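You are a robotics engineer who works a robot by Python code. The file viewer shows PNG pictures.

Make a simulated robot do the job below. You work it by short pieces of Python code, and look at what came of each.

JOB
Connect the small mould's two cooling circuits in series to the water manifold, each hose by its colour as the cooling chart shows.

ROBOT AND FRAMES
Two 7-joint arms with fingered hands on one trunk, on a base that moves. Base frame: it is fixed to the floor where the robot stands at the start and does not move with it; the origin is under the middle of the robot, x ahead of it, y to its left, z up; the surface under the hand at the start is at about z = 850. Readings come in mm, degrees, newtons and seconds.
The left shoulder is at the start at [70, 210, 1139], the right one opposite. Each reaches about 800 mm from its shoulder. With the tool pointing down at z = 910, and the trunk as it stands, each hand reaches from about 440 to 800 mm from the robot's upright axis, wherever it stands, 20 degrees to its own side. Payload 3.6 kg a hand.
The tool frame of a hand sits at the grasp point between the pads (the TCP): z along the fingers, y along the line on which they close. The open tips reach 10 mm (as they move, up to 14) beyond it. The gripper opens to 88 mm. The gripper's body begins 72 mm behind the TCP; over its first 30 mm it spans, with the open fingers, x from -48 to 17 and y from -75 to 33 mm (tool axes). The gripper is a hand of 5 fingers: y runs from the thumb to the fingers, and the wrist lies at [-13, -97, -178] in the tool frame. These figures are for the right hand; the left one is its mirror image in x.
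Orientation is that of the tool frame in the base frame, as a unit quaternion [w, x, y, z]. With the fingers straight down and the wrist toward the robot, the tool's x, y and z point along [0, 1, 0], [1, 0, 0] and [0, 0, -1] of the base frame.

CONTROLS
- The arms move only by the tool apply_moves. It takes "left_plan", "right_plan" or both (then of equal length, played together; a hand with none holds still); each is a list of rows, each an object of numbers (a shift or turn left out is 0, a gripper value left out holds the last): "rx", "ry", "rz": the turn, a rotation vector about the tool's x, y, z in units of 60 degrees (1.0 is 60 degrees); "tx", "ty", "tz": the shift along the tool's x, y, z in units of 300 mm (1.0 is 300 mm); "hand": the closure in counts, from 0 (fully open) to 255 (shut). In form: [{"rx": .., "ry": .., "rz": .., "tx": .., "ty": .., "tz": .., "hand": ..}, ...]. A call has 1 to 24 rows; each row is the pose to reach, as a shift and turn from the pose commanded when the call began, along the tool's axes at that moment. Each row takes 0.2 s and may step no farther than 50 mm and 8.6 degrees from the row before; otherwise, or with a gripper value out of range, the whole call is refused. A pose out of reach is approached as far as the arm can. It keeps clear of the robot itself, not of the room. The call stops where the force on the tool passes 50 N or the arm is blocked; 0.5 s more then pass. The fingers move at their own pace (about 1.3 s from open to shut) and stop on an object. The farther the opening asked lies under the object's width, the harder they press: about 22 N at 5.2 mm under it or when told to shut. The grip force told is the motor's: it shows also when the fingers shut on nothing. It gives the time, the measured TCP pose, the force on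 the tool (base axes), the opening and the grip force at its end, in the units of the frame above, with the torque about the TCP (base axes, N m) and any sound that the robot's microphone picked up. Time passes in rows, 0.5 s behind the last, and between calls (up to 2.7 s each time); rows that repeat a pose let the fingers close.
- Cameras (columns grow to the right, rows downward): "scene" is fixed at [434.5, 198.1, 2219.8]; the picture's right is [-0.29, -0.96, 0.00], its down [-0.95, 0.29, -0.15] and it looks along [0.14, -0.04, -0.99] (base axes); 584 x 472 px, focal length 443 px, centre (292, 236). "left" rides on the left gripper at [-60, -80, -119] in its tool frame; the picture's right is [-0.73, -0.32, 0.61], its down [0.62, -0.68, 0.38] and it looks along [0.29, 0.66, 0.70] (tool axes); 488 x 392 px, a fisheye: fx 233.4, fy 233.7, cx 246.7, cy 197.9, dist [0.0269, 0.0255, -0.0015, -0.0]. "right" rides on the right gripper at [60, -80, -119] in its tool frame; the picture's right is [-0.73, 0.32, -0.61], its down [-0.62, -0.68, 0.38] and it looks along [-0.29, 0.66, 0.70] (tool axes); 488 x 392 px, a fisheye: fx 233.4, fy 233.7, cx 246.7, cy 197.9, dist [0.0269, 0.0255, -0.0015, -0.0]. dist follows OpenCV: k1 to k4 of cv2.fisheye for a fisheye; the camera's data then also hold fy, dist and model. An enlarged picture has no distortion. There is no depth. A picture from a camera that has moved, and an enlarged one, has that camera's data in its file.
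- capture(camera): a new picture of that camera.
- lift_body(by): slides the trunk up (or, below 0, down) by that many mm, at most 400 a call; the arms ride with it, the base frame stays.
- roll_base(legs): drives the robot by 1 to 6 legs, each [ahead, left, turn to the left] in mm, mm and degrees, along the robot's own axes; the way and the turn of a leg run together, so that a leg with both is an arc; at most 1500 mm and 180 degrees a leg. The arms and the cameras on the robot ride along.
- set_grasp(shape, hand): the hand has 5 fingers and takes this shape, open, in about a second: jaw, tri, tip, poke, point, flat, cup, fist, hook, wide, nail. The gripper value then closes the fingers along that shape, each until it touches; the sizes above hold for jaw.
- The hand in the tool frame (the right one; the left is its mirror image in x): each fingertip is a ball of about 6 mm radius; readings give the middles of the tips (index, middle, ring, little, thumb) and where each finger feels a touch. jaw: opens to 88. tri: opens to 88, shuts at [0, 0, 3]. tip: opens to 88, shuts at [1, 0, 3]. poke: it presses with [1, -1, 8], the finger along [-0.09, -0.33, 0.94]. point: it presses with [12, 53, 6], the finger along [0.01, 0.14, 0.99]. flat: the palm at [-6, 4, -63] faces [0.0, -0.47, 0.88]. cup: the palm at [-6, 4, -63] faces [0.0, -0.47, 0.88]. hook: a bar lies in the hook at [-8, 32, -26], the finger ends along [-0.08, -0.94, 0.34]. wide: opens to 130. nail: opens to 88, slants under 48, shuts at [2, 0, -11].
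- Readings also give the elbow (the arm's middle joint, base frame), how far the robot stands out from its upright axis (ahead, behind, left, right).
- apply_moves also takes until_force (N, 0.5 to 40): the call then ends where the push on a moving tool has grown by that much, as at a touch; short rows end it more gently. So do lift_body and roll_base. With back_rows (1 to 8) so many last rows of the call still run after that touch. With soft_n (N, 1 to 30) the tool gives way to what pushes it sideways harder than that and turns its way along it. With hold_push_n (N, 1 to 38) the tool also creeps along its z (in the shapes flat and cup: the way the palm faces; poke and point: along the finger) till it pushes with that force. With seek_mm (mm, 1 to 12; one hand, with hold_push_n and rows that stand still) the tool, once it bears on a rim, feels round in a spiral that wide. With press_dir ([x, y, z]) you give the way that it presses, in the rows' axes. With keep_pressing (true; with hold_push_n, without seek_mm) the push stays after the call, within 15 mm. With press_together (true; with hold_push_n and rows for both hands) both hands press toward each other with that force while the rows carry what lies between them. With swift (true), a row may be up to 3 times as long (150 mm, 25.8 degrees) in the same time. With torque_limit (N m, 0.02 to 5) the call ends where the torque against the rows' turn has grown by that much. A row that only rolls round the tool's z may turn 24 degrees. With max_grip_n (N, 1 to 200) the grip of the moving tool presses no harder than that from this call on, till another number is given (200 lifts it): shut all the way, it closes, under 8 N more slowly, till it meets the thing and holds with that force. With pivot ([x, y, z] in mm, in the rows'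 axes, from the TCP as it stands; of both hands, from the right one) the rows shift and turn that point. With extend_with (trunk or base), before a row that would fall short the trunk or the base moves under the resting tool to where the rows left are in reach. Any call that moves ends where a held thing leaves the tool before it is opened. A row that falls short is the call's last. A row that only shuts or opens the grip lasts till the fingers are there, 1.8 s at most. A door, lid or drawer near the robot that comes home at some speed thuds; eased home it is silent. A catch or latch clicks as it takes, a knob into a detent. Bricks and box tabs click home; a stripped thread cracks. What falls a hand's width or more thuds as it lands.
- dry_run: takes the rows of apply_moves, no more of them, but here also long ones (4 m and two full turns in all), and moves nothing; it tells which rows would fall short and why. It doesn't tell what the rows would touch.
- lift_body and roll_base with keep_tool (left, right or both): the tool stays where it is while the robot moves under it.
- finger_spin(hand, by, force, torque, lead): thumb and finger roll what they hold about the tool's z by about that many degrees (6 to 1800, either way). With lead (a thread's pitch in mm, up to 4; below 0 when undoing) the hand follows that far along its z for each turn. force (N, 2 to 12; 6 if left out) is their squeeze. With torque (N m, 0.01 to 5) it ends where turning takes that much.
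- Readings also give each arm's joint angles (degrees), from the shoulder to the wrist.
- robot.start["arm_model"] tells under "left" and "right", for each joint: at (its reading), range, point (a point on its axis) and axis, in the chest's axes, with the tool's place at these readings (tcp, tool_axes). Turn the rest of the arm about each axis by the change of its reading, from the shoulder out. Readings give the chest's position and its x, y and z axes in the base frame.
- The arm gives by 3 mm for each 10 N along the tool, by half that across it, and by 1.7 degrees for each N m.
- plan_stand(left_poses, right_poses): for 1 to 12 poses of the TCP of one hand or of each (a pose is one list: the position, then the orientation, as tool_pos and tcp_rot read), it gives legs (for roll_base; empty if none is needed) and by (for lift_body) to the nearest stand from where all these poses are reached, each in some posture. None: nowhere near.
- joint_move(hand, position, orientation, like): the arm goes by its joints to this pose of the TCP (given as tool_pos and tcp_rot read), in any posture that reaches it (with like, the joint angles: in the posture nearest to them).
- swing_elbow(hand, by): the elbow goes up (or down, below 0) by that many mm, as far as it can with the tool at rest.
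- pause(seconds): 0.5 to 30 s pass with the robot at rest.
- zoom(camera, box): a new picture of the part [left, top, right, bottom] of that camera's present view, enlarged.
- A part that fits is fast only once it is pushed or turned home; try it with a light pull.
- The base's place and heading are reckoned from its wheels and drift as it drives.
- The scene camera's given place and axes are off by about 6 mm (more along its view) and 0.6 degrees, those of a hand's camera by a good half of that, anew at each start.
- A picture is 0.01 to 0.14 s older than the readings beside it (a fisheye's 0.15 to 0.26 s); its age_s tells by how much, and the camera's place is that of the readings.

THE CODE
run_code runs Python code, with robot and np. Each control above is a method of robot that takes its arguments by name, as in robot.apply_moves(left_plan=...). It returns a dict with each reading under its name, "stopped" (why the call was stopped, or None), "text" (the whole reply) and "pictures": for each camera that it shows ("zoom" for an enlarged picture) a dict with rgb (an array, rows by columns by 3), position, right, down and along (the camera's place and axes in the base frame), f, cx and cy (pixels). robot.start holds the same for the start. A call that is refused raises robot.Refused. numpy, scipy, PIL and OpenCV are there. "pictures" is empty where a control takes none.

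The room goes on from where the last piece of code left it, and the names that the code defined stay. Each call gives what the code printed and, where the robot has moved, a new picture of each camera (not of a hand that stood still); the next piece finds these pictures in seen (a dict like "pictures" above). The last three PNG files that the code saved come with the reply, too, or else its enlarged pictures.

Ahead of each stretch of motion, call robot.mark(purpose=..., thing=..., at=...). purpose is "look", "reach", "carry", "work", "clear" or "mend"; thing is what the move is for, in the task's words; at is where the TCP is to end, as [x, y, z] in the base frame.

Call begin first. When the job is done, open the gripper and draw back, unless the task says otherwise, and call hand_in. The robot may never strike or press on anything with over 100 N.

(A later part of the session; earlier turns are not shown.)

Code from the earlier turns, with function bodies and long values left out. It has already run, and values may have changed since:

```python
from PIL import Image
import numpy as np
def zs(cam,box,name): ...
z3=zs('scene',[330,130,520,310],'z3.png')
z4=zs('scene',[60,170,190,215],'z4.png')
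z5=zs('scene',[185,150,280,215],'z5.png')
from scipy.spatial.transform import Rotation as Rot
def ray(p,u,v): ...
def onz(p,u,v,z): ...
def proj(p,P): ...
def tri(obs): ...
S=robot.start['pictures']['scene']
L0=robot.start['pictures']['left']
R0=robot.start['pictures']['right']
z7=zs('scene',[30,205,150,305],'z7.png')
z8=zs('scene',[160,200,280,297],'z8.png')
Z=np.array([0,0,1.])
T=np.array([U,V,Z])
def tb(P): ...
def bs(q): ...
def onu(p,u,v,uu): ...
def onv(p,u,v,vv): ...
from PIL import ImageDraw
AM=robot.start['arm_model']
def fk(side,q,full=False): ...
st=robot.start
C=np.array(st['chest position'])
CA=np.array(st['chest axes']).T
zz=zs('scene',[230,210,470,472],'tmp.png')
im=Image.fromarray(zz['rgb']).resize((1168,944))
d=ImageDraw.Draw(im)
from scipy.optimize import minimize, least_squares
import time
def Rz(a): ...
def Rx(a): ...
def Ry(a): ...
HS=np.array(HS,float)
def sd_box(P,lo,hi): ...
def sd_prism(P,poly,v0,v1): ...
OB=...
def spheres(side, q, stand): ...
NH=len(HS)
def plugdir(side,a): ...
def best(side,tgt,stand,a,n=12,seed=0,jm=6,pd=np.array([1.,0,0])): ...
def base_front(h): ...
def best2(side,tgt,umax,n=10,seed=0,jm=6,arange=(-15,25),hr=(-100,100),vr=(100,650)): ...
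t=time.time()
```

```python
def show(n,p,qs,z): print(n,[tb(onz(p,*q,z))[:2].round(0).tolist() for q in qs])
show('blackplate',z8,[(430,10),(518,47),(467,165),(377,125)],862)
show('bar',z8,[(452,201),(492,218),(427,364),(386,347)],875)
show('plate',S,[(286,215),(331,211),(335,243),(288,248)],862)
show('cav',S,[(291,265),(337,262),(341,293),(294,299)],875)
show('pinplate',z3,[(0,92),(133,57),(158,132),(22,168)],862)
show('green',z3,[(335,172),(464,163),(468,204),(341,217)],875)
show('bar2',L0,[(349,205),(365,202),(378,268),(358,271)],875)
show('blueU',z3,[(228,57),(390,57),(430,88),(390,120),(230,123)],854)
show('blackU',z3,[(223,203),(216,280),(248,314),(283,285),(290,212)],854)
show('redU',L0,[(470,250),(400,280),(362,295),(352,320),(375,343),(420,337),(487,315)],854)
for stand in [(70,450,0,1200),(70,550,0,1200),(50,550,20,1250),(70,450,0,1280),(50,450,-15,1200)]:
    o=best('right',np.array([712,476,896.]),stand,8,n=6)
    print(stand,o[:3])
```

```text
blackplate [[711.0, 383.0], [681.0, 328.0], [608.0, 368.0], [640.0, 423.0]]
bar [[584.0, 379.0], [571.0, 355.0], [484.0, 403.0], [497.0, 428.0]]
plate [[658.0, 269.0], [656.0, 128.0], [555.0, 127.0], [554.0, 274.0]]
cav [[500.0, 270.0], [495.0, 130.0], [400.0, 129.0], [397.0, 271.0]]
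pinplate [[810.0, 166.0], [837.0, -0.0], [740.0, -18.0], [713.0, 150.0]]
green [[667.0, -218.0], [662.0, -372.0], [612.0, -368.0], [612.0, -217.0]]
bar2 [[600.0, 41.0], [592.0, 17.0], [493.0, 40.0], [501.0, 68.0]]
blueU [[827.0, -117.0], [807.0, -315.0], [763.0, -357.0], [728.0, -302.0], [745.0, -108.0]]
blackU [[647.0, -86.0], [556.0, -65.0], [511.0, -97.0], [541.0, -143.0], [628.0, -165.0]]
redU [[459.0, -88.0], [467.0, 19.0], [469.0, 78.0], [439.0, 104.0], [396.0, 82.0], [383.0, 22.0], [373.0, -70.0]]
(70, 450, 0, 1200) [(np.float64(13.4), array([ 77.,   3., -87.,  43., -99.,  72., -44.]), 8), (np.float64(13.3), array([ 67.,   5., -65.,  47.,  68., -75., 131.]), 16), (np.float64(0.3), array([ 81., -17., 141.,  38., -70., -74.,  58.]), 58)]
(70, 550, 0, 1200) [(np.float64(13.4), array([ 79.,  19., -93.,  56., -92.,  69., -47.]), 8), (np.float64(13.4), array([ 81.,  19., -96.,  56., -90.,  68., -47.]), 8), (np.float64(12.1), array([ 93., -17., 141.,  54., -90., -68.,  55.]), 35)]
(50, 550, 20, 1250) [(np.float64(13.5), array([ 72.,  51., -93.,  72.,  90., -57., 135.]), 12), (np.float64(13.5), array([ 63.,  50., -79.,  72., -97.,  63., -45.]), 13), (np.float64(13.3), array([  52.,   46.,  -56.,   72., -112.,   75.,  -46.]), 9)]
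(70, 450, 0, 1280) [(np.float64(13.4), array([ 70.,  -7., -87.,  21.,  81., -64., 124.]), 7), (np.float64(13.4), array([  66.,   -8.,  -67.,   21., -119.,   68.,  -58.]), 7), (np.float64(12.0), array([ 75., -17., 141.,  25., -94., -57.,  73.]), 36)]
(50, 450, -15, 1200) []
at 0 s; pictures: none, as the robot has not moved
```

```python
from scipy.spatial.transform import Slerp
from scipy.interpolate import CubicSpline
last=dict(robot.start)
def upd(r):
    for k,v in r.items():
        if k not in('pictures','text'): last[k]=v
    return r
def pose(side):
    q=last[side+'_tcp_rot'];return T@np.array(last[side+'_tool_pos'],float),T@Rot.from_quat([q[1],q[2],q[3],q[0]]).as_matrix()
def stand_now():
    c=T@np.array(last['chest position']);ax=T@np.array(last['chest axes'][0]);return np.array([c[0],c[1],np.degrees(np.arctan2(ax[1],ax[0])),c[2]])
def gripR(side,az,a=5,roll=0,pitch=0):
    # plug points to azimuth az (bench axes); roll 0 = tool down, roll>0 brings the wrist over the plug
    s=1 if side=='right' else -1;ar=np.radians(a)
    d=np.array([1.,0,0]);z=-Z*np.cos(ar)+d*np.sin(ar);x=s*(d*np.cos(ar)+Z*np.sin(ar));y=np.cross(z,x)
    return Rz(az)@Ry(-pitch)@Rx(s*roll)@np.array([x,y,z]).T
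def mkpath(P0,R0,wps,n=None,step=42,rstep=7.5,ease=True):
    Ps=np.array([P0]+[w[0] for w in wps],float);Rs=Rot.from_matrix([R0]+[w[1] for w in wps])
    seg=np.maximum(np.linalg.norm(np.diff(Ps,axis=0),axis=1)/step,np.degrees((Rs[:-1].inv()*Rs[1:]).magnitude())/rstep)+1e-3
    s=np.r_[0,np.cumsum(seg)];sl=Slerp(s,Rs)
    from scipy.interpolate import PchipInterpolator
    cs=PchipInterpolator(s,Ps)
    m=n or max(1,int(np.ceil(s[-1])))
    while True:
        t=np.arange(0,m+1)/m
        if ease and m>3:
            w=np.minimum(1,np.minimum(np.arange(m)+0.7,m-np.arange(m)-0.3)/2.0);t=np.r_[0,np.cumsum(w)]/w.sum()
        ss=np.clip(t*s[-1],0,s[-1]);PP=cs(ss);RR=sl(ss)
        if n or (np.linalg.norm(np.diff(PP,axis=0),axis=1).max()<=min(49,step*1.12) and np.degrees((RR[:-1].inv()*RR[1:]).magnitude()).max()<=min(8.4,rstep*1.12)):break
        m+=1
    return list(zip(PP[1:],RR[1:].as_matrix()))
def torows(P0,R0,path,hand=None):
    rows=[]
    for i,(P,R) in enumerate(path):
        t=R0.T@(P-P0)/300;r=np.degrees(Rot.from_matrix(R0.T@R).as_rotvec())/60
        row=dict(tx=float(t[0]),ty=float(t[1]),tz=float(t[2]),rx=float(r[0]),ry=float(r[1]),rz=float(r[2]))
        if hand is not None: row['hand']=float(hand[i] if np.ndim(hand) else hand)
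        rows.append(row)
    return rows
def cnt(w): return round(255*(1-w/88))
def rep(r,sides=('left','right')):
    print('t',r.get('time'),'stopped',r.get('stopped'),'stand',stand_now())
    for s in sides:
        P,R=pose(s);print(s,'P',P,'F',T@np.array(last[s+'_contact_force']),'w',last[s+'_width'],'g',last[s+'_grip_force'],'q',last[s+'_joint angles'])
PR,RR_=pose('right');PL,RL_=pose('left');print(PR,PL,stand_now())
tip=np.array([749.5,-56,858]);d=np.array([0.092,0.996,0]);az=np.degrees(np.arctan2(d[1],d[0]))
G=tip-d*32.5;Rg=gripR('right',az,6);print(G,Rg,RR_)
pr=mkpath(PR,RR_,[(np.array([660,-150,1000.]),Rg),(G+[0,0,65],Rg)])
print(len(pr));print(robot.dry_run(right_plan=torows(PR,RR_,pr+[(G,Rg)]))['text'])
for stand in [(70,550,0,1250),(70,550,0,1200),(60,550,10,1250)]:
    print(stand,best('right',np.array([712,476,896.]),stand,6,n=5)[:3])
```

```text
[ 465.8 -317.9 1028.4] [ 501.5   91.8 1095.8] [   2.2   -0.9   11.1 1139.6]
[746.5 -88.4 858. ] [[ 0.1  1.   0. ]
 [ 1.  -0.1  0.1]
 [ 0.1  0.  -1. ]] [[-0.2  1.  -0. ]
 [ 1.   0.2  0. ]
 [ 0.  -0.  -1. ]]
11
every row is in reach
right fingertips at the last pose, as now bent (base frame): [[762.0, -240.0, 858.0], [759.0, -254.0, 855.0], [755.0, -267.0, 857.0], [749.0, -281.0, 872.0], [666.0, -217.0, 858.0]]
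(70, 550, 0, 1250) [(np.float64(14.1), array([ 68.,  13., -76.,  46.,  71., -75., 125.]), 5), (np.float64(13.3), array([  88.,  -17.,  141.,   45., -101.,  -60.,   63.]), 24)]
(70, 550, 0, 1200) [(np.float64(14.1), array([ 78.,  17., -90.,  53., -95.,  73., -50.]), 6), (np.float64(12.9), array([ 94., -17., 141.,  52., -95., -67.,  58.]), 32)]
(60, 550, 10, 1250) [(np.float64(13.7), array([  94.,  -13.,  141.,   60., -104.,  -55.,   59.]), 16), (np.float64(13.3), array([  84.,  -16.,  120.,   58.,  103.,   71., -126.]), 25), (np.float64(13.3), array([  84.,  -16.,  120.,   58.,  103.,   71., -126.]), 25)]
at 0 s; pictures: scene
```

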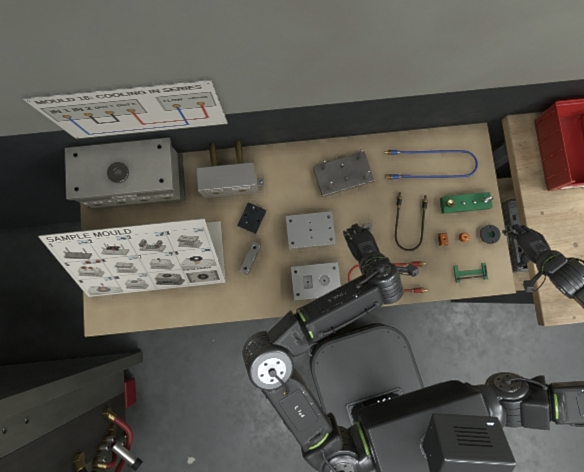

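```python
robot.mark(purpose='reach',thing='blue hose plug',at=bs(G).tolist())
r=upd(robot.set_grasp(shape='tri',hand='right'));print(r['text'])
```

```text
time: 0.9
left_tool_pos: [510.2, -6.5, 1096.1]
left_tcp_rot: [-0.002, 0.707, 0.708, -0.001]
left_contact_force: [0.5, 1.1, -0.3]
left_wrist_torque: [-0.02, 0.0, 0.01]
left_width: 87.8
left_grip_force: 0.1
left_shape: jaw
left_fingertips: [[-5.1, 49.3, 1.7], [9.4, 50.2, 3.9], [22.6, 49.6, -0.7], [35.4, 47.9, -16.1], [0.0, -49.8, 1.2]]
left_joint angles: [119.1, 20.0, -98.4, 102.3, 80.3, -80.9, 83.6]
left_elbow: [332.6, 287.0, 1282.4]
right_tool_pos: [395.5, -402.1, 1028.6]
right_tcp_rot: [-0.001, 0.707, 0.708, 0.0]
right_contact_force: [0.0, -0.4, 1.0]
right_wrist_torque: [0.01, -0.02, 0.01]
right_width: 86.4
right_grip_force: 0.1
right_shape: tri
right_fingertips: [[7.1, 48.6, 1.1], [-7.7, 50.4, 3.4], [-20.9, -5.8, -42.3], [-31.0, -6.8, -46.7], [0.0, -49.1, 1.9]]
right_joint angles: [30.8, 120.4, -33.5, 128.7, 93.4, -41.0, 29.4]
right_elbow: [18.7, -482.4, 1271.3]
trunk travel left (down, up): [-675.0, 265.0]
robot x, y, heading: [-0.4, -3.1, 0.1]
stands out: [575.0, 267.0, 345.0, 558.0]
chest position: [2.0, -1.3, 1139.6]
chest axes: [[1.0, 0.0, -0.002], [0.0, 1.0, 0.0013], [0.002, -0.0013, 1.0]]
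at 1 s; pictures: scene
```

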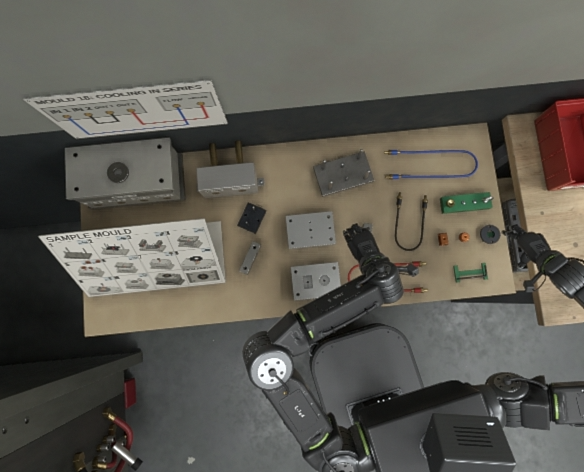

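```python
PR,RR_=pose('right');PL,RL_=pose('left')
pr=mkpath(PR,RR_,[(np.array([670,-150,995.]),Rg),(G+[0,0,55],Rg)],n=13)
pl=mkpath(PL,RL_,[(T@np.array([550,230,1150.]),Rz(-25)@RL_)],n=13)
rr=torows(PR,RR_,pr,np.linspace(20,cnt(34),13));rl=torows(PL,RL_,pl)
print(robot.dry_run(right_plan=rr,left_plan=rl)['text'])
r=upd(robot.apply_moves(right_plan=rr,left_plan=rl));rep(r);print(last['right_fingertips'],last['left_elbow'],last['stands out'])
views=[]
def snap(cam,tag=None):
    r=robot.capture(camera=cam);p=r['pictures'][cam];return p
def zat(cam,p,P,half,name):
    c=proj(p,bs(P));z=robot.zoom(camera=cam,box=[int(round(x)) for x in(c[0]-half,c[1]-half,c[0]+half,c[1]+half)])['pictures']['zoom']
    Image.fromarray(z['rgb']).save(name);return z
p=snap('right');h1=zat('right',p,G+[0,0,25],65,'h1.png')
print(proj(h1,bs(tip)),proj(h1,bs(G)))
```

```text
right hand would fall short: row 11, 12, 13 (row 11: joint 1, 2 at its end (1 is at the shoulder); short by 12.0 mm and 0.0 degrees; another posture of the arm reaches the last pose; with extend_with the robot looks for a place from which the rows are in reach)
left fingertips at the last pose, as now bent (base frame): [[591.0, 205.0, 1149.0], [598.0, 217.0, 1148.0], [604.0, 230.0, 1151.0], [607.0, 243.0, 1167.0], [503.0, 251.0, 1150.0]]
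right fingertips at the last pose, as now bent (base frame): [[763.0, -238.0, 913.0], [760.0, -251.0, 910.0], [701.0, -253.0, 954.0], [696.0, -263.0, 958.0], [666.0, -216.0, 913.0]]
t 4.6 stopped None stand [   4.3    0.9   11.1 1141. ]
left P [ 495.1  305.5 1145. ] F [ 0.3 -0.1  1.6] w 87.8 g 0.0 q [128.6, 53.0, -107.8, 100.0, 99.6, -65.5, 25.1]
right P [ 715.  -112.5  957.6] F [ 0.3 -0.   0.1] w 40.7 g 0.1 q [-65.9, 146.3, 46.0, 76.6, 84.0, -41.8, 68.6]
[[7.6, 25.8, 3.9], [-8.1, 26.7, 3.8], [-21.8, -5.9, -46.0], [-30.4, -6.4, -52.6], [0.3, -28.2, 2.2]] [235.2, 441.6, 1264.1] [731.0, 267.0, 512.0, 441.0]
[145.2 199.6] [237.2 259.4]
at 5 s; pictures: scene, right, left, h1.png
```

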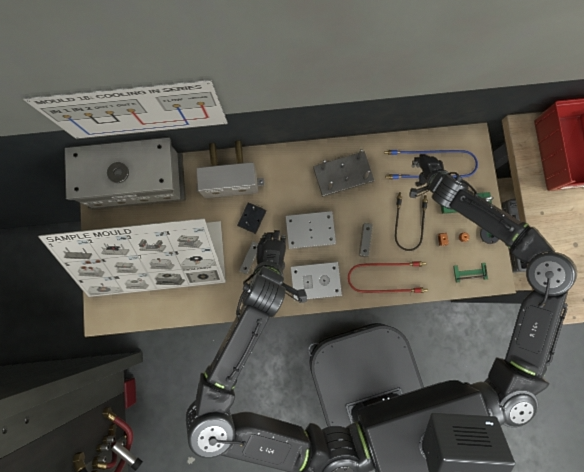

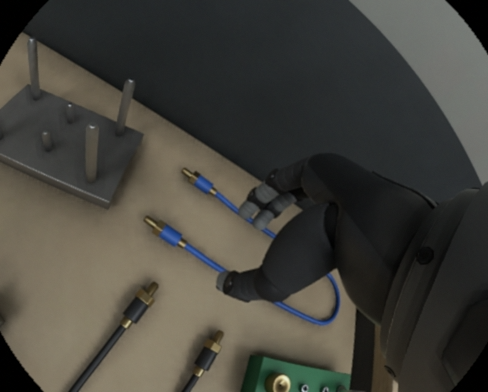

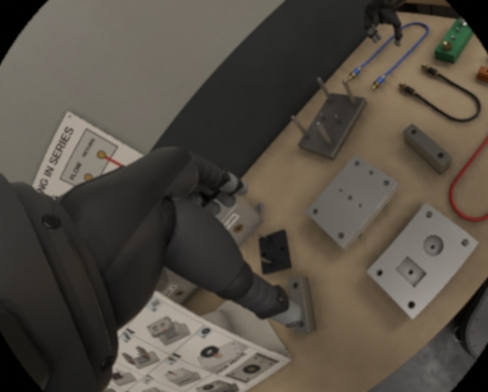

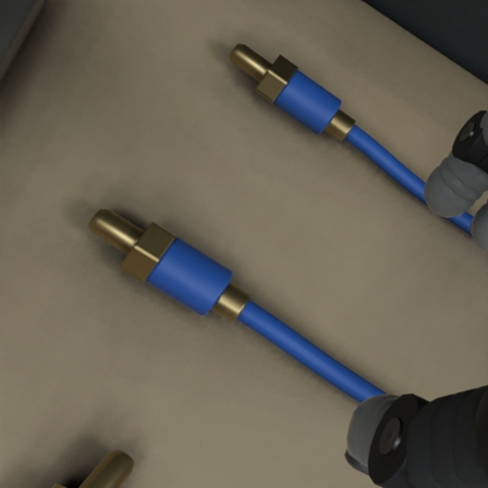

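```python
def ik(side,P,R,stand,q0,jm=0,w=1e-2):
    rg=np.array(AM[side]['range'],float);lo=rg[:,0]+jm;hi=rg[:,1]-jm;Rb=Rz(stand[2]);c=np.array([stand[0],stand[1],stand[3]])
    q0=np.clip(q0,lo+1e-3,hi-1e-3)
    def f(q):
        p,Rt=fk(side,q);return np.r_[Rb@p+c-P,Rot.from_matrix(R.T@Rb@Rt).as_rotvec()*200,w*(q-q0)]
    s=least_squares(f,q0,bounds=(lo,hi));return s.x,np.linalg.norm(s.fun[:6])
def margin(side,P,R,stand,q0):
    rg=np.array(AM[side]['range'],float);q,e=ik(side,P,R,stand,q0,jm=-25)
    if e>1:return None
    Rb=Rz(stand[2]);c=np.array([stand[0],stand[1],stand[3]])
    def f(x):
        p,Rt=fk(side,x[:7]);return np.r_[Rb@p+c-P,Rot.from_matrix(R.T@Rb@Rt).as_rotvec()*200]
    r=minimize(lambda x:-x[7],np.r_[q,-25],method='SLSQP',constraints=[{'type':'eq','fun':f},{'type':'ineq','fun':lambda x:np.r_[x[:7]-rg[:,0]-x[7],rg[:,1]-x[:7]-x[7]]}],options={'maxiter':60})
    X,rr,_,_=spheres(side,r.x[:7],stand)
    return round(float(r.x[7]),1),r.x[:7].round(0).tolist(),round(float((OB['card'](X)-rr).min()))
qR=np.array(last['right_joint angles'])
for stand in [(4,0,11,1140),(4,0,11,1050),(4,0,11,980),(65,100,11,1100),(65,150,11,1040),(65,150,11,980),(55,150,25,1040),(55,100,35,1080)]:
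    print(stand,margin('right',np.array([740,-78,860.]),Rg,stand,qR))
for stand in [(65,600,11,1050),(65,600,11,1120),(50,600,30,1100),(50,600,30,1180),(45,550,45,1150),(150,600,11,1150),(200,600,0,1150)]:
  for roll in(35,48):
    print(stand,roll,margin('right',np.array([712,476,896.]),gripR('right',0,6,roll),stand,[-60,140,30,70,90,-60,130]))
```

```text
(4, 0, 11, 1140) (-12.9, [-79.0, 160.0, 38.0, 59.0, 90.0, -30.0, 70.0], 471)
(4, 0, 11, 1050) (-6.8, [-73.0, 154.0, 51.0, 64.0, 88.0, -43.0, 63.0], 471)
(4, 0, 11, 980) (-4.4, [-70.0, 151.0, 62.0, 63.0, 87.0, -54.0, 57.0], 471)
(65, 100, 11, 1100) (5.0, [-61.0, 142.0, 28.0, 87.0, 76.0, -28.0, 80.0], 471)
(65, 150, 11, 1040) (13.5, [-53.0, 134.0, 29.0, 87.0, 88.0, -33.0, 60.0], 471)
(65, 150, 11, 980) (16.8, [-49.0, 130.0, 37.0, 86.0, 92.0, -43.0, 53.0], 471)
(55, 150, 25, 1040) (36.7, [-29.0, 110.0, 12.0, 96.0, 77.0, -41.0, 59.0], 471)
(55, 100, 35, 1080) (21.2, [-45.0, 84.0, 40.0, 103.0, 57.0, -60.0, 59.0], 471)
(65, 600, 11, 1050) 35 (2.5, [-63.0, 144.0, 51.0, 74.0, 113.0, -74.0, 133.0], 3)
(65, 600, 11, 1050) 48 (5.7, [-60.0, 141.0, 44.0, 75.0, 128.0, -63.0, 124.0], 14)
(65, 600, 11, 1120) 35 (-0.8, [-67.0, 148.0, 42.0, 74.0, 116.0, -62.0, 133.0], 3)
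(65, 600, 11, 1120) 48 (1.7, [-64.0, 145.0, 34.0, 75.0, 134.0, -51.0, 120.0], 14)
(50, 600, 30, 1100) 35 (21.7, [-41.0, 125.0, 14.0, 89.0, 115.0, -59.0, 135.0], 3)
(50, 600, 30, 1100) 48 (27.8, [-38.0, 119.0, 11.0, 88.0, 125.0, -53.0, 124.0], 14)
(50, 600, 30, 1180) 35 (13.6, [-52.0, 133.0, 6.0, 86.0, 125.0, -42.0, 131.0], 4)
(50, 600, 30, 1180) 48 (15.2, [-51.0, 131.0, 0.0, 85.0, 149.0, -34.0, 108.0], 14)
(45, 550, 45, 1150) 35 (30.3, [-22.0, 117.0, -14.0, 96.0, 110.0, -51.0, 141.0], 2)
(45, 550, 45, 1150) 48 (9.3, [-57.0, 82.0, 49.0, 95.0, 90.0, -72.0, 137.0], 14)
(150, 600, 11, 1150) 35 (6.0, [-60.0, 141.0, 36.0, 100.0, 105.0, -54.0, 151.0], 0)
(150, 600, 11, 1150) 48 (9.1, [-57.0, 138.0, 28.0, 100.0, 119.0, -40.0, 137.0], 14)
(200, 600, 0, 1150) 35 (-1.6, [-68.0, 149.0, 49.0, 102.0, 99.0, -59.0, 156.0], 0)
(200, 600, 0, 1150) 48 (1.8, [-64.0, 145.0, 41.0, 103.0, 111.0, -43.0, 145.0], 14)
at 5 s; pictures: none, as the robot has not moved
```

```python
R1=snap('right');L1=snap('left');S1=snap('scene')
for z in (852,858):
    print(z,[tb(onz(h1,*q,z)) for q in [(93,216),(130,239),(162,258),(220,293),(244,309)]],[tb(onz(h1,*q,z)) for q in [(232,50),(353,132)]])
P,R=pose('right')
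def marks(p,pts,name,scale=2):
    im=Image.fromarray(p['rgb']);im=im.resize((im.width*scale,im.height*scale),Image.LANCZOS);d=ImageDraw.Draw(im)
    for Q in pts:
        x,y=(proj(p,bs(Q[:3])))*scale;r=2 if len(Q)<4 else Q[3]*p['f']*scale/((bs(Q[:3])-p['position'])@p['along'])
        d.ellipse([x-r,y-r,x+r,y+r],outline='red')
    im.save(name)
ft=[np.r_[P+R@np.array(f),6] for f in last['right_fingertips']]
h2=zat('right',R1,P,62,'tmp.png');marks(h2,[ft[0],ft[1],ft[4]],'h2.png')
h3=zat('scene',S1,P,40,'tmp.png');marks(h3,[ft[0],ft[1],ft[4]],'h3.png')
h4=zat('left',L1,P+[0,30,-50],45,'tmp.png');marks(h4,[ft[0],ft[1],ft[4],tip],'h4.png')
```

```text
852 [array([740.1, -46.1, 852. ]), array([739. , -58.4, 852. ]), array([738.4, -69.1, 852. ]), array([737. , -89.2, 852. ]), array([736. , -97.9, 852. ])] [array([820.3, -53.2, 852. ]), array([ 817.3, -105.9,  852. ])]
858 [array([737.4, -46.4, 858. ]), array([736.4, -58.3, 858. ]), array([735.7, -68.8, 858. ]), array([734.4, -88.4, 858. ]), array([733.4, -96.9, 858. ])] [array([815.5, -53.3, 858. ]), array([ 812.6, -104.7,  858. ])]
at 5 s; pictures: h3.png, tmp.png, h4.png
```

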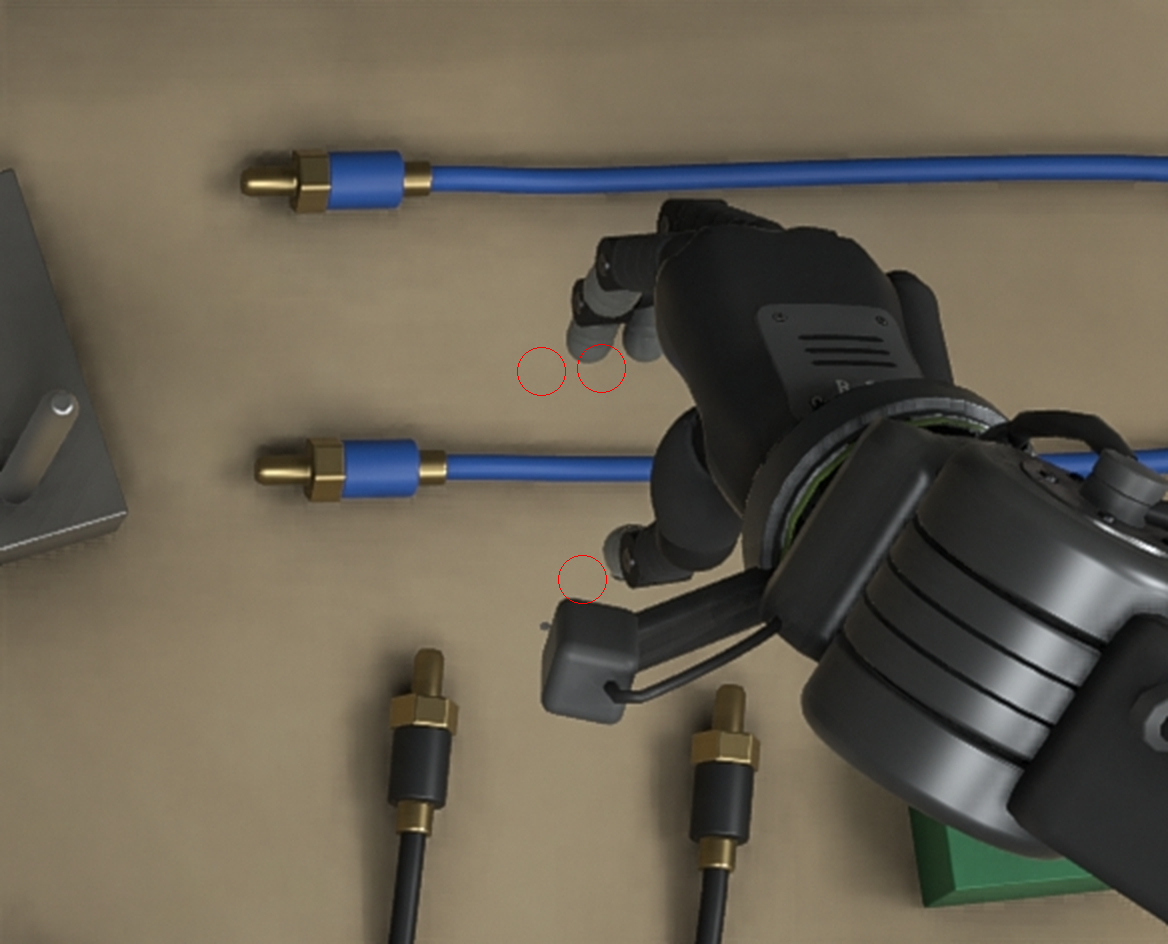

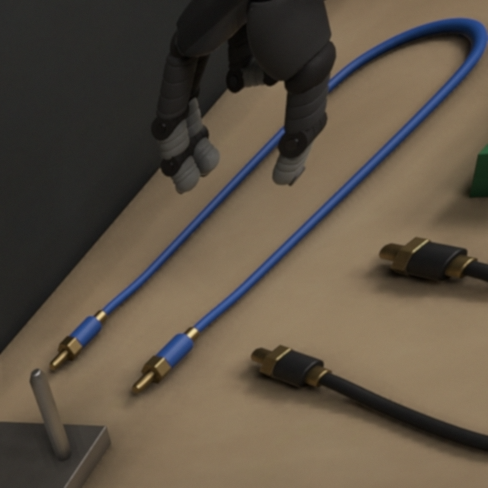

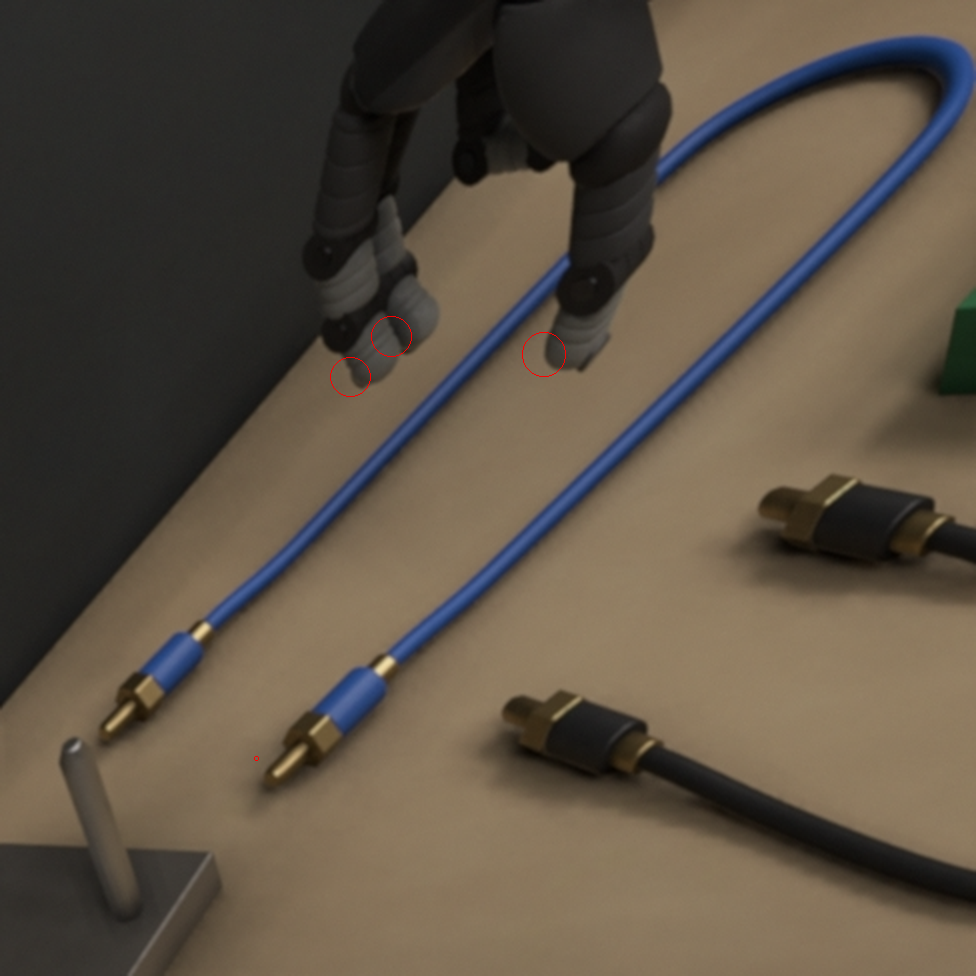

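```python
Image.open('h2.png').save('h2.png')
h5=zat('right',R1,np.array([700,-40,870.]),110,'tmp.png');marks(h5,[],'h5.png')
h6=zat('left',L1,np.array([620,380,880.]),85,'tmp.png');marks(h6,[],'h6.png')
import os;os.remove('tmp.png')
```

```text
at 5 s; pictures: h2.png, h5.png, h6.png
```

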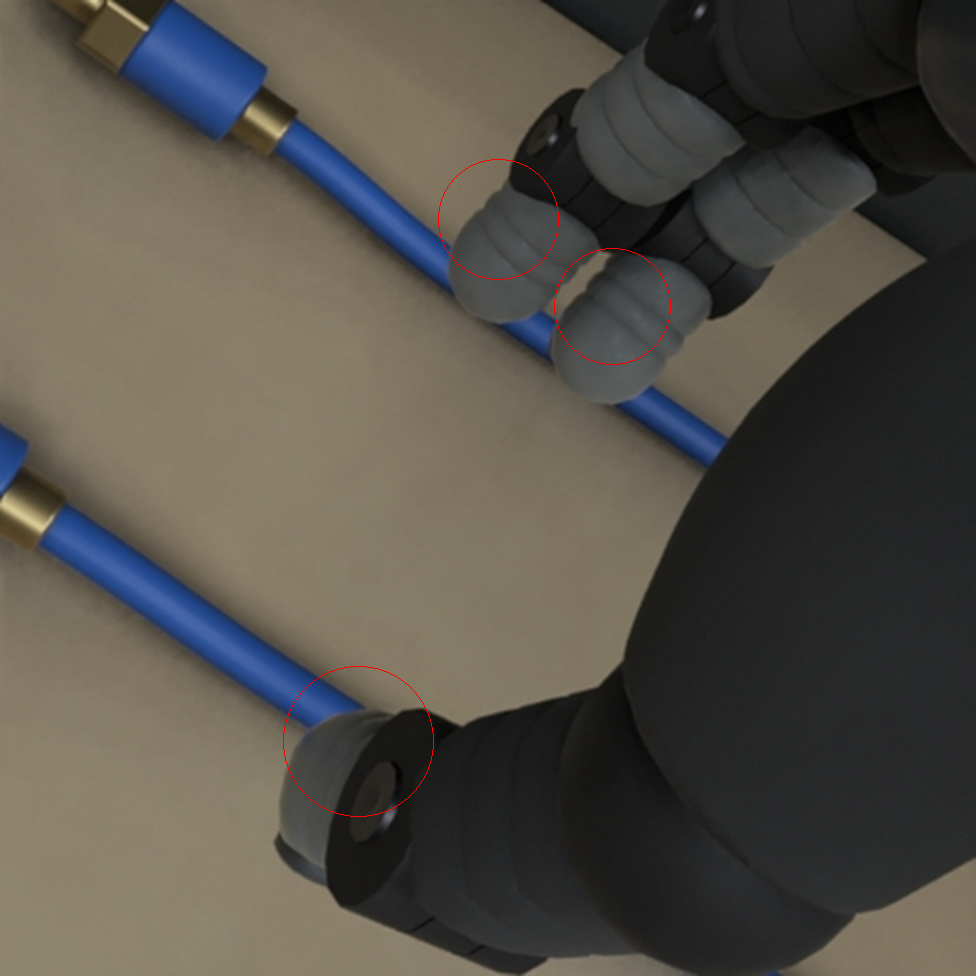

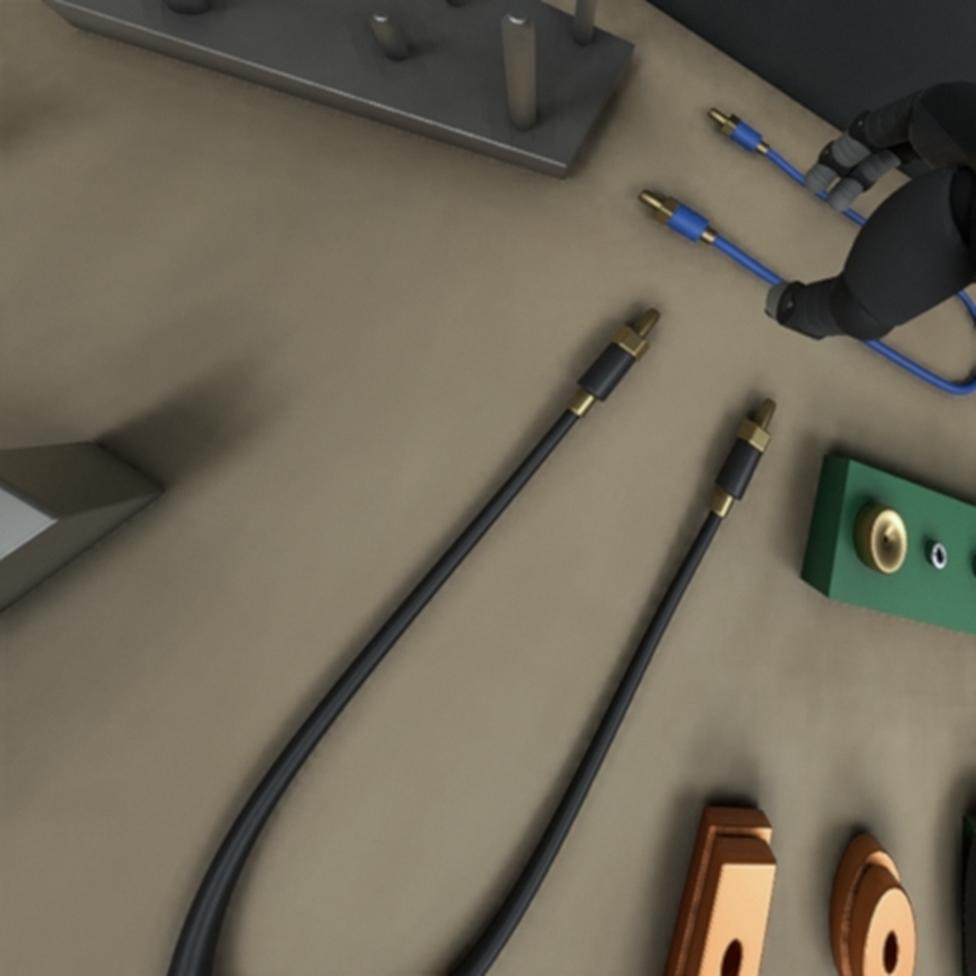

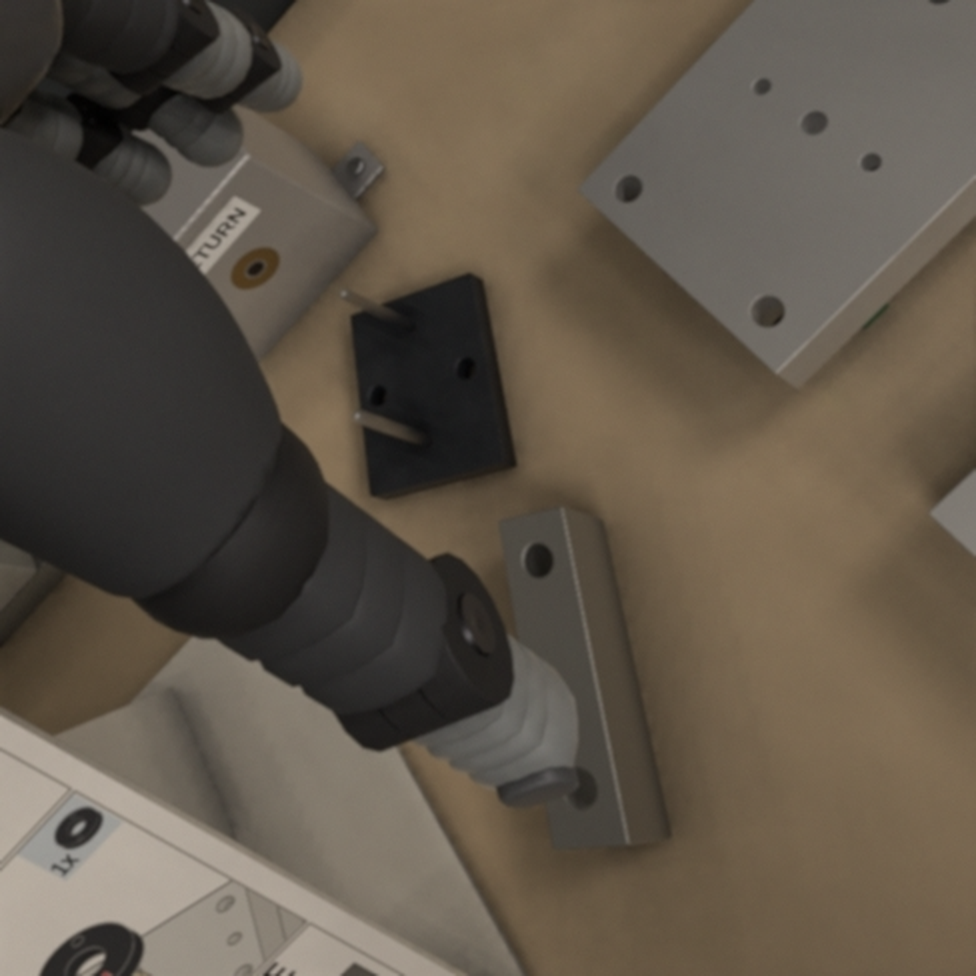

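```python
OBS=[];KN={};EP=[0]
def ob(cam,p,d,sc=2,sig=1.5,ep=None):
    for k,(x,y) in d.items():
        s=sig*(2.5 if k in KN else 1)
        OBS.append((cam,p,k,x/sc,y/sc,s/p['f'],EP[0] if ep is None else ep))
def known(side,tag,idx=(0,1,4)):
    P,R=pose(side)
    for i in idx: KN[f'{tag}{i}']=(P+R@np.array(last[side+'_fingertips'][i]),EP[0])
def drift(e,X):  # odometry frame of epoch -> room frame
    return Rz(e[2])@(X-np.array([500,400,0]))+np.array([500+e[0],400+e[1],0])
def corr(p,c,e):
    A=T@np.array([p['right'],p['down'],p['along']]).T;o=T@p['position']+A@c[:3]
    A=A@Rot.from_rotvec(np.radians(c[3:])).as_matrix()
    return drift(e,o),Rz(e[2])@A
CAL={'scene':np.zeros(6),'left':np.zeros(6),'right':np.zeros(6)};DR={0:np.zeros(3)};PT={};PRI=[]
def cray(cam,p,x,y,c=None,e=None):
    c=CAL[cam] if c is None else c
    if e is None:e=DR[EP[0]]
    if cam=='scene':e=np.zeros(3)
    o,d=ray(p,x,y);dl=np.array([d@p['right'],d@p['down'],d@p['along']]);o,A=corr(p,c,e);d=A@dl
    return o,d/np.linalg.norm(d)
def ba(verbose=True):
    ids=sorted({o[2] for o in OBS if o[2] not in KN});eps=[e for e in sorted(DR) if e>0]
    pre=[]
    for cam,p,k,x,y,s,ep in OBS:
        o,d=ray(p,x,y);dl=np.array([d@p['right'],d@p['down'],d@p['along']]);pre.append(dl/np.linalg.norm(dl))
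    X0=[]
    for k in ids:
        if k not in PT:
            ob_=[o for o in OBS if o[2]==k][0];o,d=cray(ob_[0],ob_[1],ob_[3],ob_[4],e=DR[ob_[6]]);PT[k]=o+d*(880-o[2])/d[2]
        X0+=list(PT[k])
    x0=np.r_[CAL['scene'],CAL['left'],CAL['right'],np.ravel([DR[e] for e in eps]),X0];n0=18+3*len(eps)
    def un(x):
        C={'scene':x[:6],'left':x[6:12],'right':x[12:18]};D={0:np.zeros(3)};D.update({e:x[18+3*i:21+3*i] for i,e in enumerate(eps)})
        return C,D,{k:x[n0+3*i:n0+3*i+3] for i,k in enumerate(ids)}
    def f(x):
        C,D,Pp=un(x);res=[];cache={}
        for (cam,p,k,_,_,s,ep),dl in zip(OBS,pre):
            key=(id(p),ep)
            if key not in cache:cache[key]=corr(p,C[cam],np.zeros(3) if cam=='scene' else D[ep])
            o,A=cache[key];X=drift(D[KN[k][1]],KN[k][0]) if k in KN else Pp[k]
            w=A.T@(X-o);n=np.linalg.norm(w);res.append((w/n-dl)/np.hypot(s,(0.7 if k in KN else 0.4)/n))
        res+=[C['scene']/np.array([5,5,9,.5,.5,.5]),C['left']/np.array([3,3,3,.35,.35,.35]),C['right']/np.array([3,3,3,.35,.35,.35])]
        for i,e in enumerate(eps):res.append((D[e]-D[([0]+eps)[i]])/np.array([15,15,1.]))
        for k in ids:res.append((Pp[k]-PT[k])/500)
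        for fn in PRI:res.append(np.atleast_1d(fn(Pp,D)))
        return np.concatenate(res)
    s=least_squares(f,x0,loss='soft_l1',f_scale=2,x_scale='jac');C,D,Pp=un(s.x);CAL.update(C);DR.update(D);PT.update(Pp)
    rr=np.linalg.norm(s.fun[:3*len(OBS)].reshape(-1,3),axis=1)
    if verbose:
        print({k:np.round(v,2).tolist() for k,v in CAL.items()},{k:np.round(v,2).tolist() for k,v in DR.items()})
        print('rms',np.sqrt((rr**2).mean()),'bad',[(o[0],o[2],round(float(q),1)) for o,q in zip(OBS,rr) if q>2.5])
known('right','r1_');known('left','l1_',(0,1,2))
ob('right',h2,{'r1_0':(505,266),'r1_1':(609,347),'r1_4':(354,785),'bfB':(287,138),'bnB':(53,522)})
ob('right',h1,{'bnT':(93,216),'bfT':(233,50)},sc=1)
ob('right',h5,{'klT':(657,312),'krT':(771,401),'pin':(516,19),'bush':(886,541),'klB':(575,412),'krB':(717,514)},sig=1)
ob('scene',h3,{'r1_0':(590,339),'r1_1':(646,338),'r1_4':(627,551),'bnT':(255,468),'bnB':(445,467),'bfT':(241,181),'bfB':(431,179),'klT':(429,649),'krT':(730,685),'pin':(63,403),'klB':(413,833),'krB':(715,868)},sig=1)
ob('left',h4,{'r1_0':(372,363),'r1_1':(417,316),'r1_4':(568,345),'bnT':(266,785),'bnB':(391,660),'bfT':(102,740),'bfB':(208,624),'klT':(505,712),'krT':(762,503),'pin':(73,745),'klB':(655,755),'krB':(940,535)})
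ob('left',h6,{'RET':(255,268),'bolt':(357,165),'bp1':(345,294),'bp2':(359,416),'bar1':(538,560),'bar2':(581,789),'mtr':(249,154),'mbr':(376,231),'l1_0':(273,82),'l1_1':(208,135),'l1_2':(138,172)},sig=1)
ob('scene',z5,{'RET':(352,286),'bolt':(467,230),'bp1':(422,387),'mtr':(432,249),'mbr':(449,298)},sc=1,sig=1)
ob('scene',z8,{'bp2':(422,108),'bar1':(460,231),'bar2':(414,331)},sc=1,sig=1)
ob('scene',z3,{'bush':(359,191)},sc=1,sig=1)
ob('right',R0,{'bush':(200,151),'bnT':(171,74),'bfT':(197,70),'klT':(164,91),'krT':(183,124)},sc=1,sig=1.2)
ob('left',L0,{'bush':(477,106),'bnT':(360,127),'bfT':(345,102),'klT':(392,134),'krT':(433,119)},sc=1,sig=1.2)
ba()
for k,v in PT.items():print(k,v)
```

```text
{'scene': [-0.63, 0.65, 3.73, -0.34, -0.33, -0.21], 'left': [-1.28, -1.63, 3.29, -0.24, -0.16, -0.12], 'right': [0.45, -3.13, 0.07, 0.37, -0.15, 0.04]} {0: [0.0, 0.0, 0.0]}
rms 0.5300877029548766 bad []
RET [730.1 404.1 902.1]
bar1 [554.9 383.1 887.4]
bar2 [495.7 416.9 886.2]
bfB [ 816.1 -101.3  859.1]
bfT [821.8 -50.8 856.8]
bnB [736.4 -94.  860.8]
bnT [742.1 -44.  857.1]
bolt [765.6 347.  856.5]
bp1 [673.  373.  915.3]
bp2 [629.3 397.5 915.3]
bush [ 631.8 -225.6  886.3]
klB [638.8 -73.1 858.4]
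klT [688.1 -83.8 858. ]
krB [ 621.4 -150.8  859.1]
krT [ 670.3 -161.7  858.4]
mbr [731.3 360.  854.1]
mtr [731.9 359.7 950.5]
pin [740.6  22.1 944.5]
at 5 s; pictures: none, as the robot has not moved
```

```python
def cplane(cam,p,x,y,ax,val):
    o,d=cray(cam,p,x,y);return o+d*(val-o[ax])/d[ax]
sp=lambda p,x,y,ax,val:cplane('scene',p,x,y,ax,val)
print('table',sp(S,85,336,2,851),sp(S,515,291,2,851),sp(S,487,123,2,851))
c1=sp(z7,287,433,2,853);c2=sp(z8,318,402,2,853);print('card',c1,c2,sp(z8,295,103,2,853),sp(z7,50,148,1,c1[1]),sp(z8,217,93,1,c2[1]))
print('manif',sp(z5,122,331,2,851),sp(z5,449,298,2,851))
print('mould',sp(z4,138,311,2,851),sp(z4,565,268,2,851))
for q in [(191,302),(352,286)]:print('mport',sp(z5,*q,2,901))
for q in [(171,292),(275,282),(378,272),(481,262)]:print('port',sp(z4,*q,2,901))
print('top',sp(z4,29,264,0,731),sp(z4,506,217,0,731),sp(z4,23,37,2,1001),sp(z4,258,144,2,1012))
dG=(PT['bnT']-PT['bnB']);dG[2]=0;dG/=np.linalg.norm(dG);G=PT['bnT']-dG*31;G[2]=860;az=np.degrees(np.arctan2(dG[1],dG[0]));Rg=gripR('right',az,6);print(G,az)
for stand in [(35,150,25,1140),(35,200,25,1140),(35,200,30,1140),(35,250,30,1140),(35,280,25,1140)]:
    print(stand,margin('right',G,Rg,stand,qR))
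def leg(to):
    s=stand_now();th=to[2]-s[2];d=Rz(-s[2]-th/2)@np.array([to[0]-s[0],to[1]-s[1],0]);k=1/np.sinc(np.radians(th/2)/np.pi)
    return [float(d[0]*k),float(d[1]*k),float(th)]
print(leg((35,200,28)))
```

```text
table [341.8 919.4 851. ] [ 347.8 -393.7  851. ] [ 887.8 -395.   851. ]
card [458.2 902.7 853. ] [460.1 484.3 853. ] [652.2 484.3 853. ] [ 607.7  902.7 1117.1] [ 610.2  484.3 1117.5]
manif [731.6 528.5 851. ] [732.2 359.9 851. ]
mould [731.2 888.9 851. ] [732.2 588.8 851. ]
mport [730.3 484.3 901. ]
mport [730.5 404.3 901. ]
port [729.5 843.9 901. ]
port [729.4 773.5 901. ]
port [729.4 703.7 901. ]
port [729.4 633.9 901. ]
top [731.  890.2 998.6] [ 731.   589.8 1000.1] [ 878.8  888.9 1001. ] [ 789.9  738.5 1012. ]
[738.6 -74.8 860. ] 83.48727098985758
(35, 150, 25, 1140) (14.8, [-51.0, 130.0, 0.0, 87.0, 66.0, -13.0, 92.0], 466)
(35, 200, 25, 1140) (17.7, [-48.0, 122.0, 0.0, 83.0, 81.0, -13.0, 68.0], 466)
(35, 200, 30, 1140) (34.5, [-32.0, 101.0, 0.0, 86.0, 72.0, -28.0, 58.0], 466)
(35, 250, 30, 1140) (38.7, [-27.0, 83.0, 16.0, 80.0, 70.0, -42.0, 35.0], 466)
(35, 280, 25, 1140) (20.5, [-45.0, 112.0, 0.0, 74.0, 114.0, -15.0, 24.0], 466)
[95.92119649838509, 177.92836135128718, 16.878170103517363]
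at 5 s; pictures: none, as the robot has not moved
```

```python
OB={'card':lambda P:sd_prism(P,[(457,850),(606,1121),(613,1119),(654,850)],483,904),
    'mould':lambda P:sd_box(P,(731,588,800),(882,891,1001)),
    'manif':lambda P:sd_box(P,(731,359,800),(802,529,951)),
    'table':lambda P:sd_box(P,(343,-396,800),(888,920,851))}
robot.mark(purpose='reach',thing='blue hose plug',at=bs(G).tolist())
r=upd(robot.roll_base(legs=[leg((35,200,28))],keep_tool='right'));rep(r);print(r['text'][:300])
EP[0]=1;DR[1]=DR[0].copy()
PR,RR_=pose('right')
pr=mkpath(PR,RR_,[(G+[0,0,35],Rg),(G,Rg)]);print(robot.dry_run(right_plan=torows(PR,RR_,pr))['text'])
```

```text
t 9.4 stopped None stand [  33.9  197.4   28.  1140.1]
left P [ 415.7  632.5 1144.7] F [-0.4  0.9  0.3] w 87.8 g 0.0 q [128.6, 52.7, -107.7, 99.4, 99.9, -65.8, 24.9]
right P [ 715.1 -116.3  957. ] F [ 0.1  0.2 -0.2] w 40.7 g 0.1 q [-30.0, 79.4, 38.9, 91.6, 67.5, -63.1, 32.3]
time: 9.4
left_tool_pos: [529.9, 540.4, 1144.7]
left_tcp_rot: [0.0, 0.74, 0.672, -0.002]
left_contact_force: [-0.2, 1.0, 0.3]
left_wrist_torque: [0.0, -0.05, 0.03]
left_width: 87.8
left_grip_force: 0.0
left_shape: jaw
left_fingertips: [[-5.1, 49.3, 1.7], [9.4, 50.2, 3.9], [22.6, 49.6, -0.7], [35.4, 
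every row is in reach
right fingertips at the last pose, as now bent (base frame): [[738.0, -215.0, 858.0], [734.0, -230.0, 855.0], [697.0, -237.0, 903.0], [693.0, -247.0, 908.0], [684.0, -206.0, 858.0]]
at 9 s; pictures: scene, right, left
```

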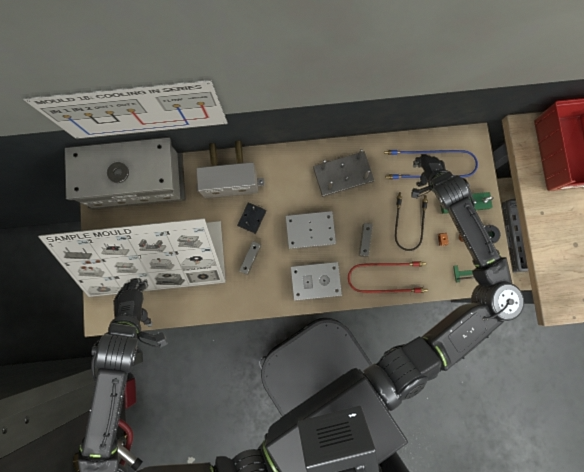

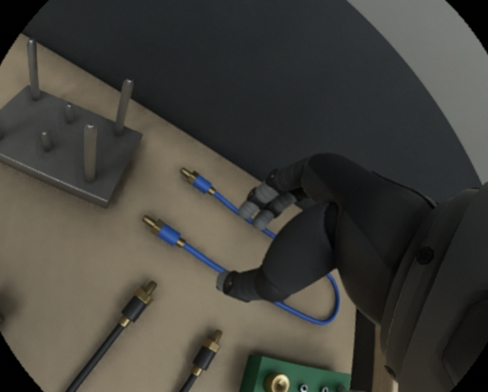

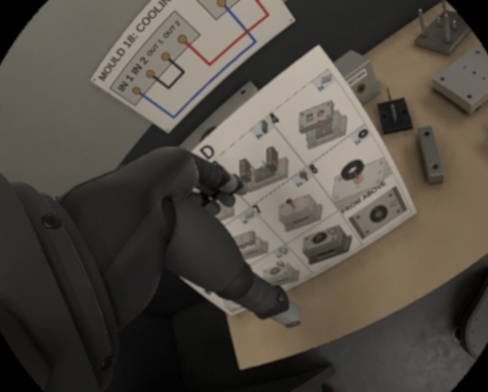

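```python
def cproj(cam,p,X,e=None):
    if e is None:e=DR[EP[0]]
    o,A=corr(p,CAL[cam],np.zeros(3) if cam=='scene' else e);c=A.T@(np.array(X[:3],float)-o)
    return proj(p,p['position']+c[0]*p['right']+c[1]*p['down']+c[2]*p['along']),c[2]
def zv(cam,X,half,name,pts=(),scale=2):
    p=robot.capture(camera=cam)['pictures'][cam];c,_=cproj(cam,p,X);H,W=p['rgb'].shape[:2]
    c=np.clip(c,half,[W-half,H-half])
    z=robot.zoom(camera=cam,box=[int(round(x)) for x in(c[0]-half,c[1]-half,c[0]+half,c[1]+half)])['pictures']['zoom']
    draw(cam,z,name,pts,scale);return z
def draw(cam,z,name,pts=(),scale=2):
    im=Image.fromarray(z['rgb']);im=im.resize((im.width*scale,im.height*scale),Image.LANCZOS);d=ImageDraw.Draw(im)
    for Q in pts:
        lab=None
        if isinstance(Q,str):lab=Q;Q=PT[Q]
        (x,y),dep=cproj(cam,z,Q);x*=scale;y*=scale;r=3 if len(Q)<4 else Q[3]*z['f']*scale/dep
        d.ellipse([x-r,y-r,x+r,y+r],outline='red')
        if lab and 0<x<im.width and 0<y<im.height:print(name,lab,round(x),round(y))
    im.save(name)
def tips(side,idx=(0,1,4)):
    P,R=pose(side);return [np.r_[drift(DR[EP[0]],P+R@np.array(last[side+'_fingertips'][i])),6] for i in idx]
g1=zv('right',np.array([730,-70,860.]),85,'g1.png',['bnT','bnB','bfT','bfB','klT','krT','klB','pin']+tips('right'))
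g2=zv('left',np.array([640,420,900.]),70,'g2.png',['RET','bolt','bp1','bp2','bar1','bar2','mtr','mbr',np.array([610.2,484.3,1117.5]),np.array([460.1,484.3,853])])
g3=robot.zoom(camera='left',box=[170,260,400,392])['pictures']['zoom'];draw('left',g3,'g3.png',[np.array([341.8,919.4,851])])
```

```text
g1.png bnT 505 330
g1.png bnB 700 451
g1.png bfT 691 115
g1.png bfB 844 221
g1.png klT 543 644
g1.png krT 850 884
g1.png klB 318 918
g2.png RET 260 481
g2.png bolt 343 438
g2.png bp1 408 457
g2.png bp2 423 547
g2.png bar1 619 667
g2.png bar2 657 831
g2.png mtr 334 314
g2.png mbr 363 488
at 9 s; pictures: g1.png, g2.png, g3.png
```

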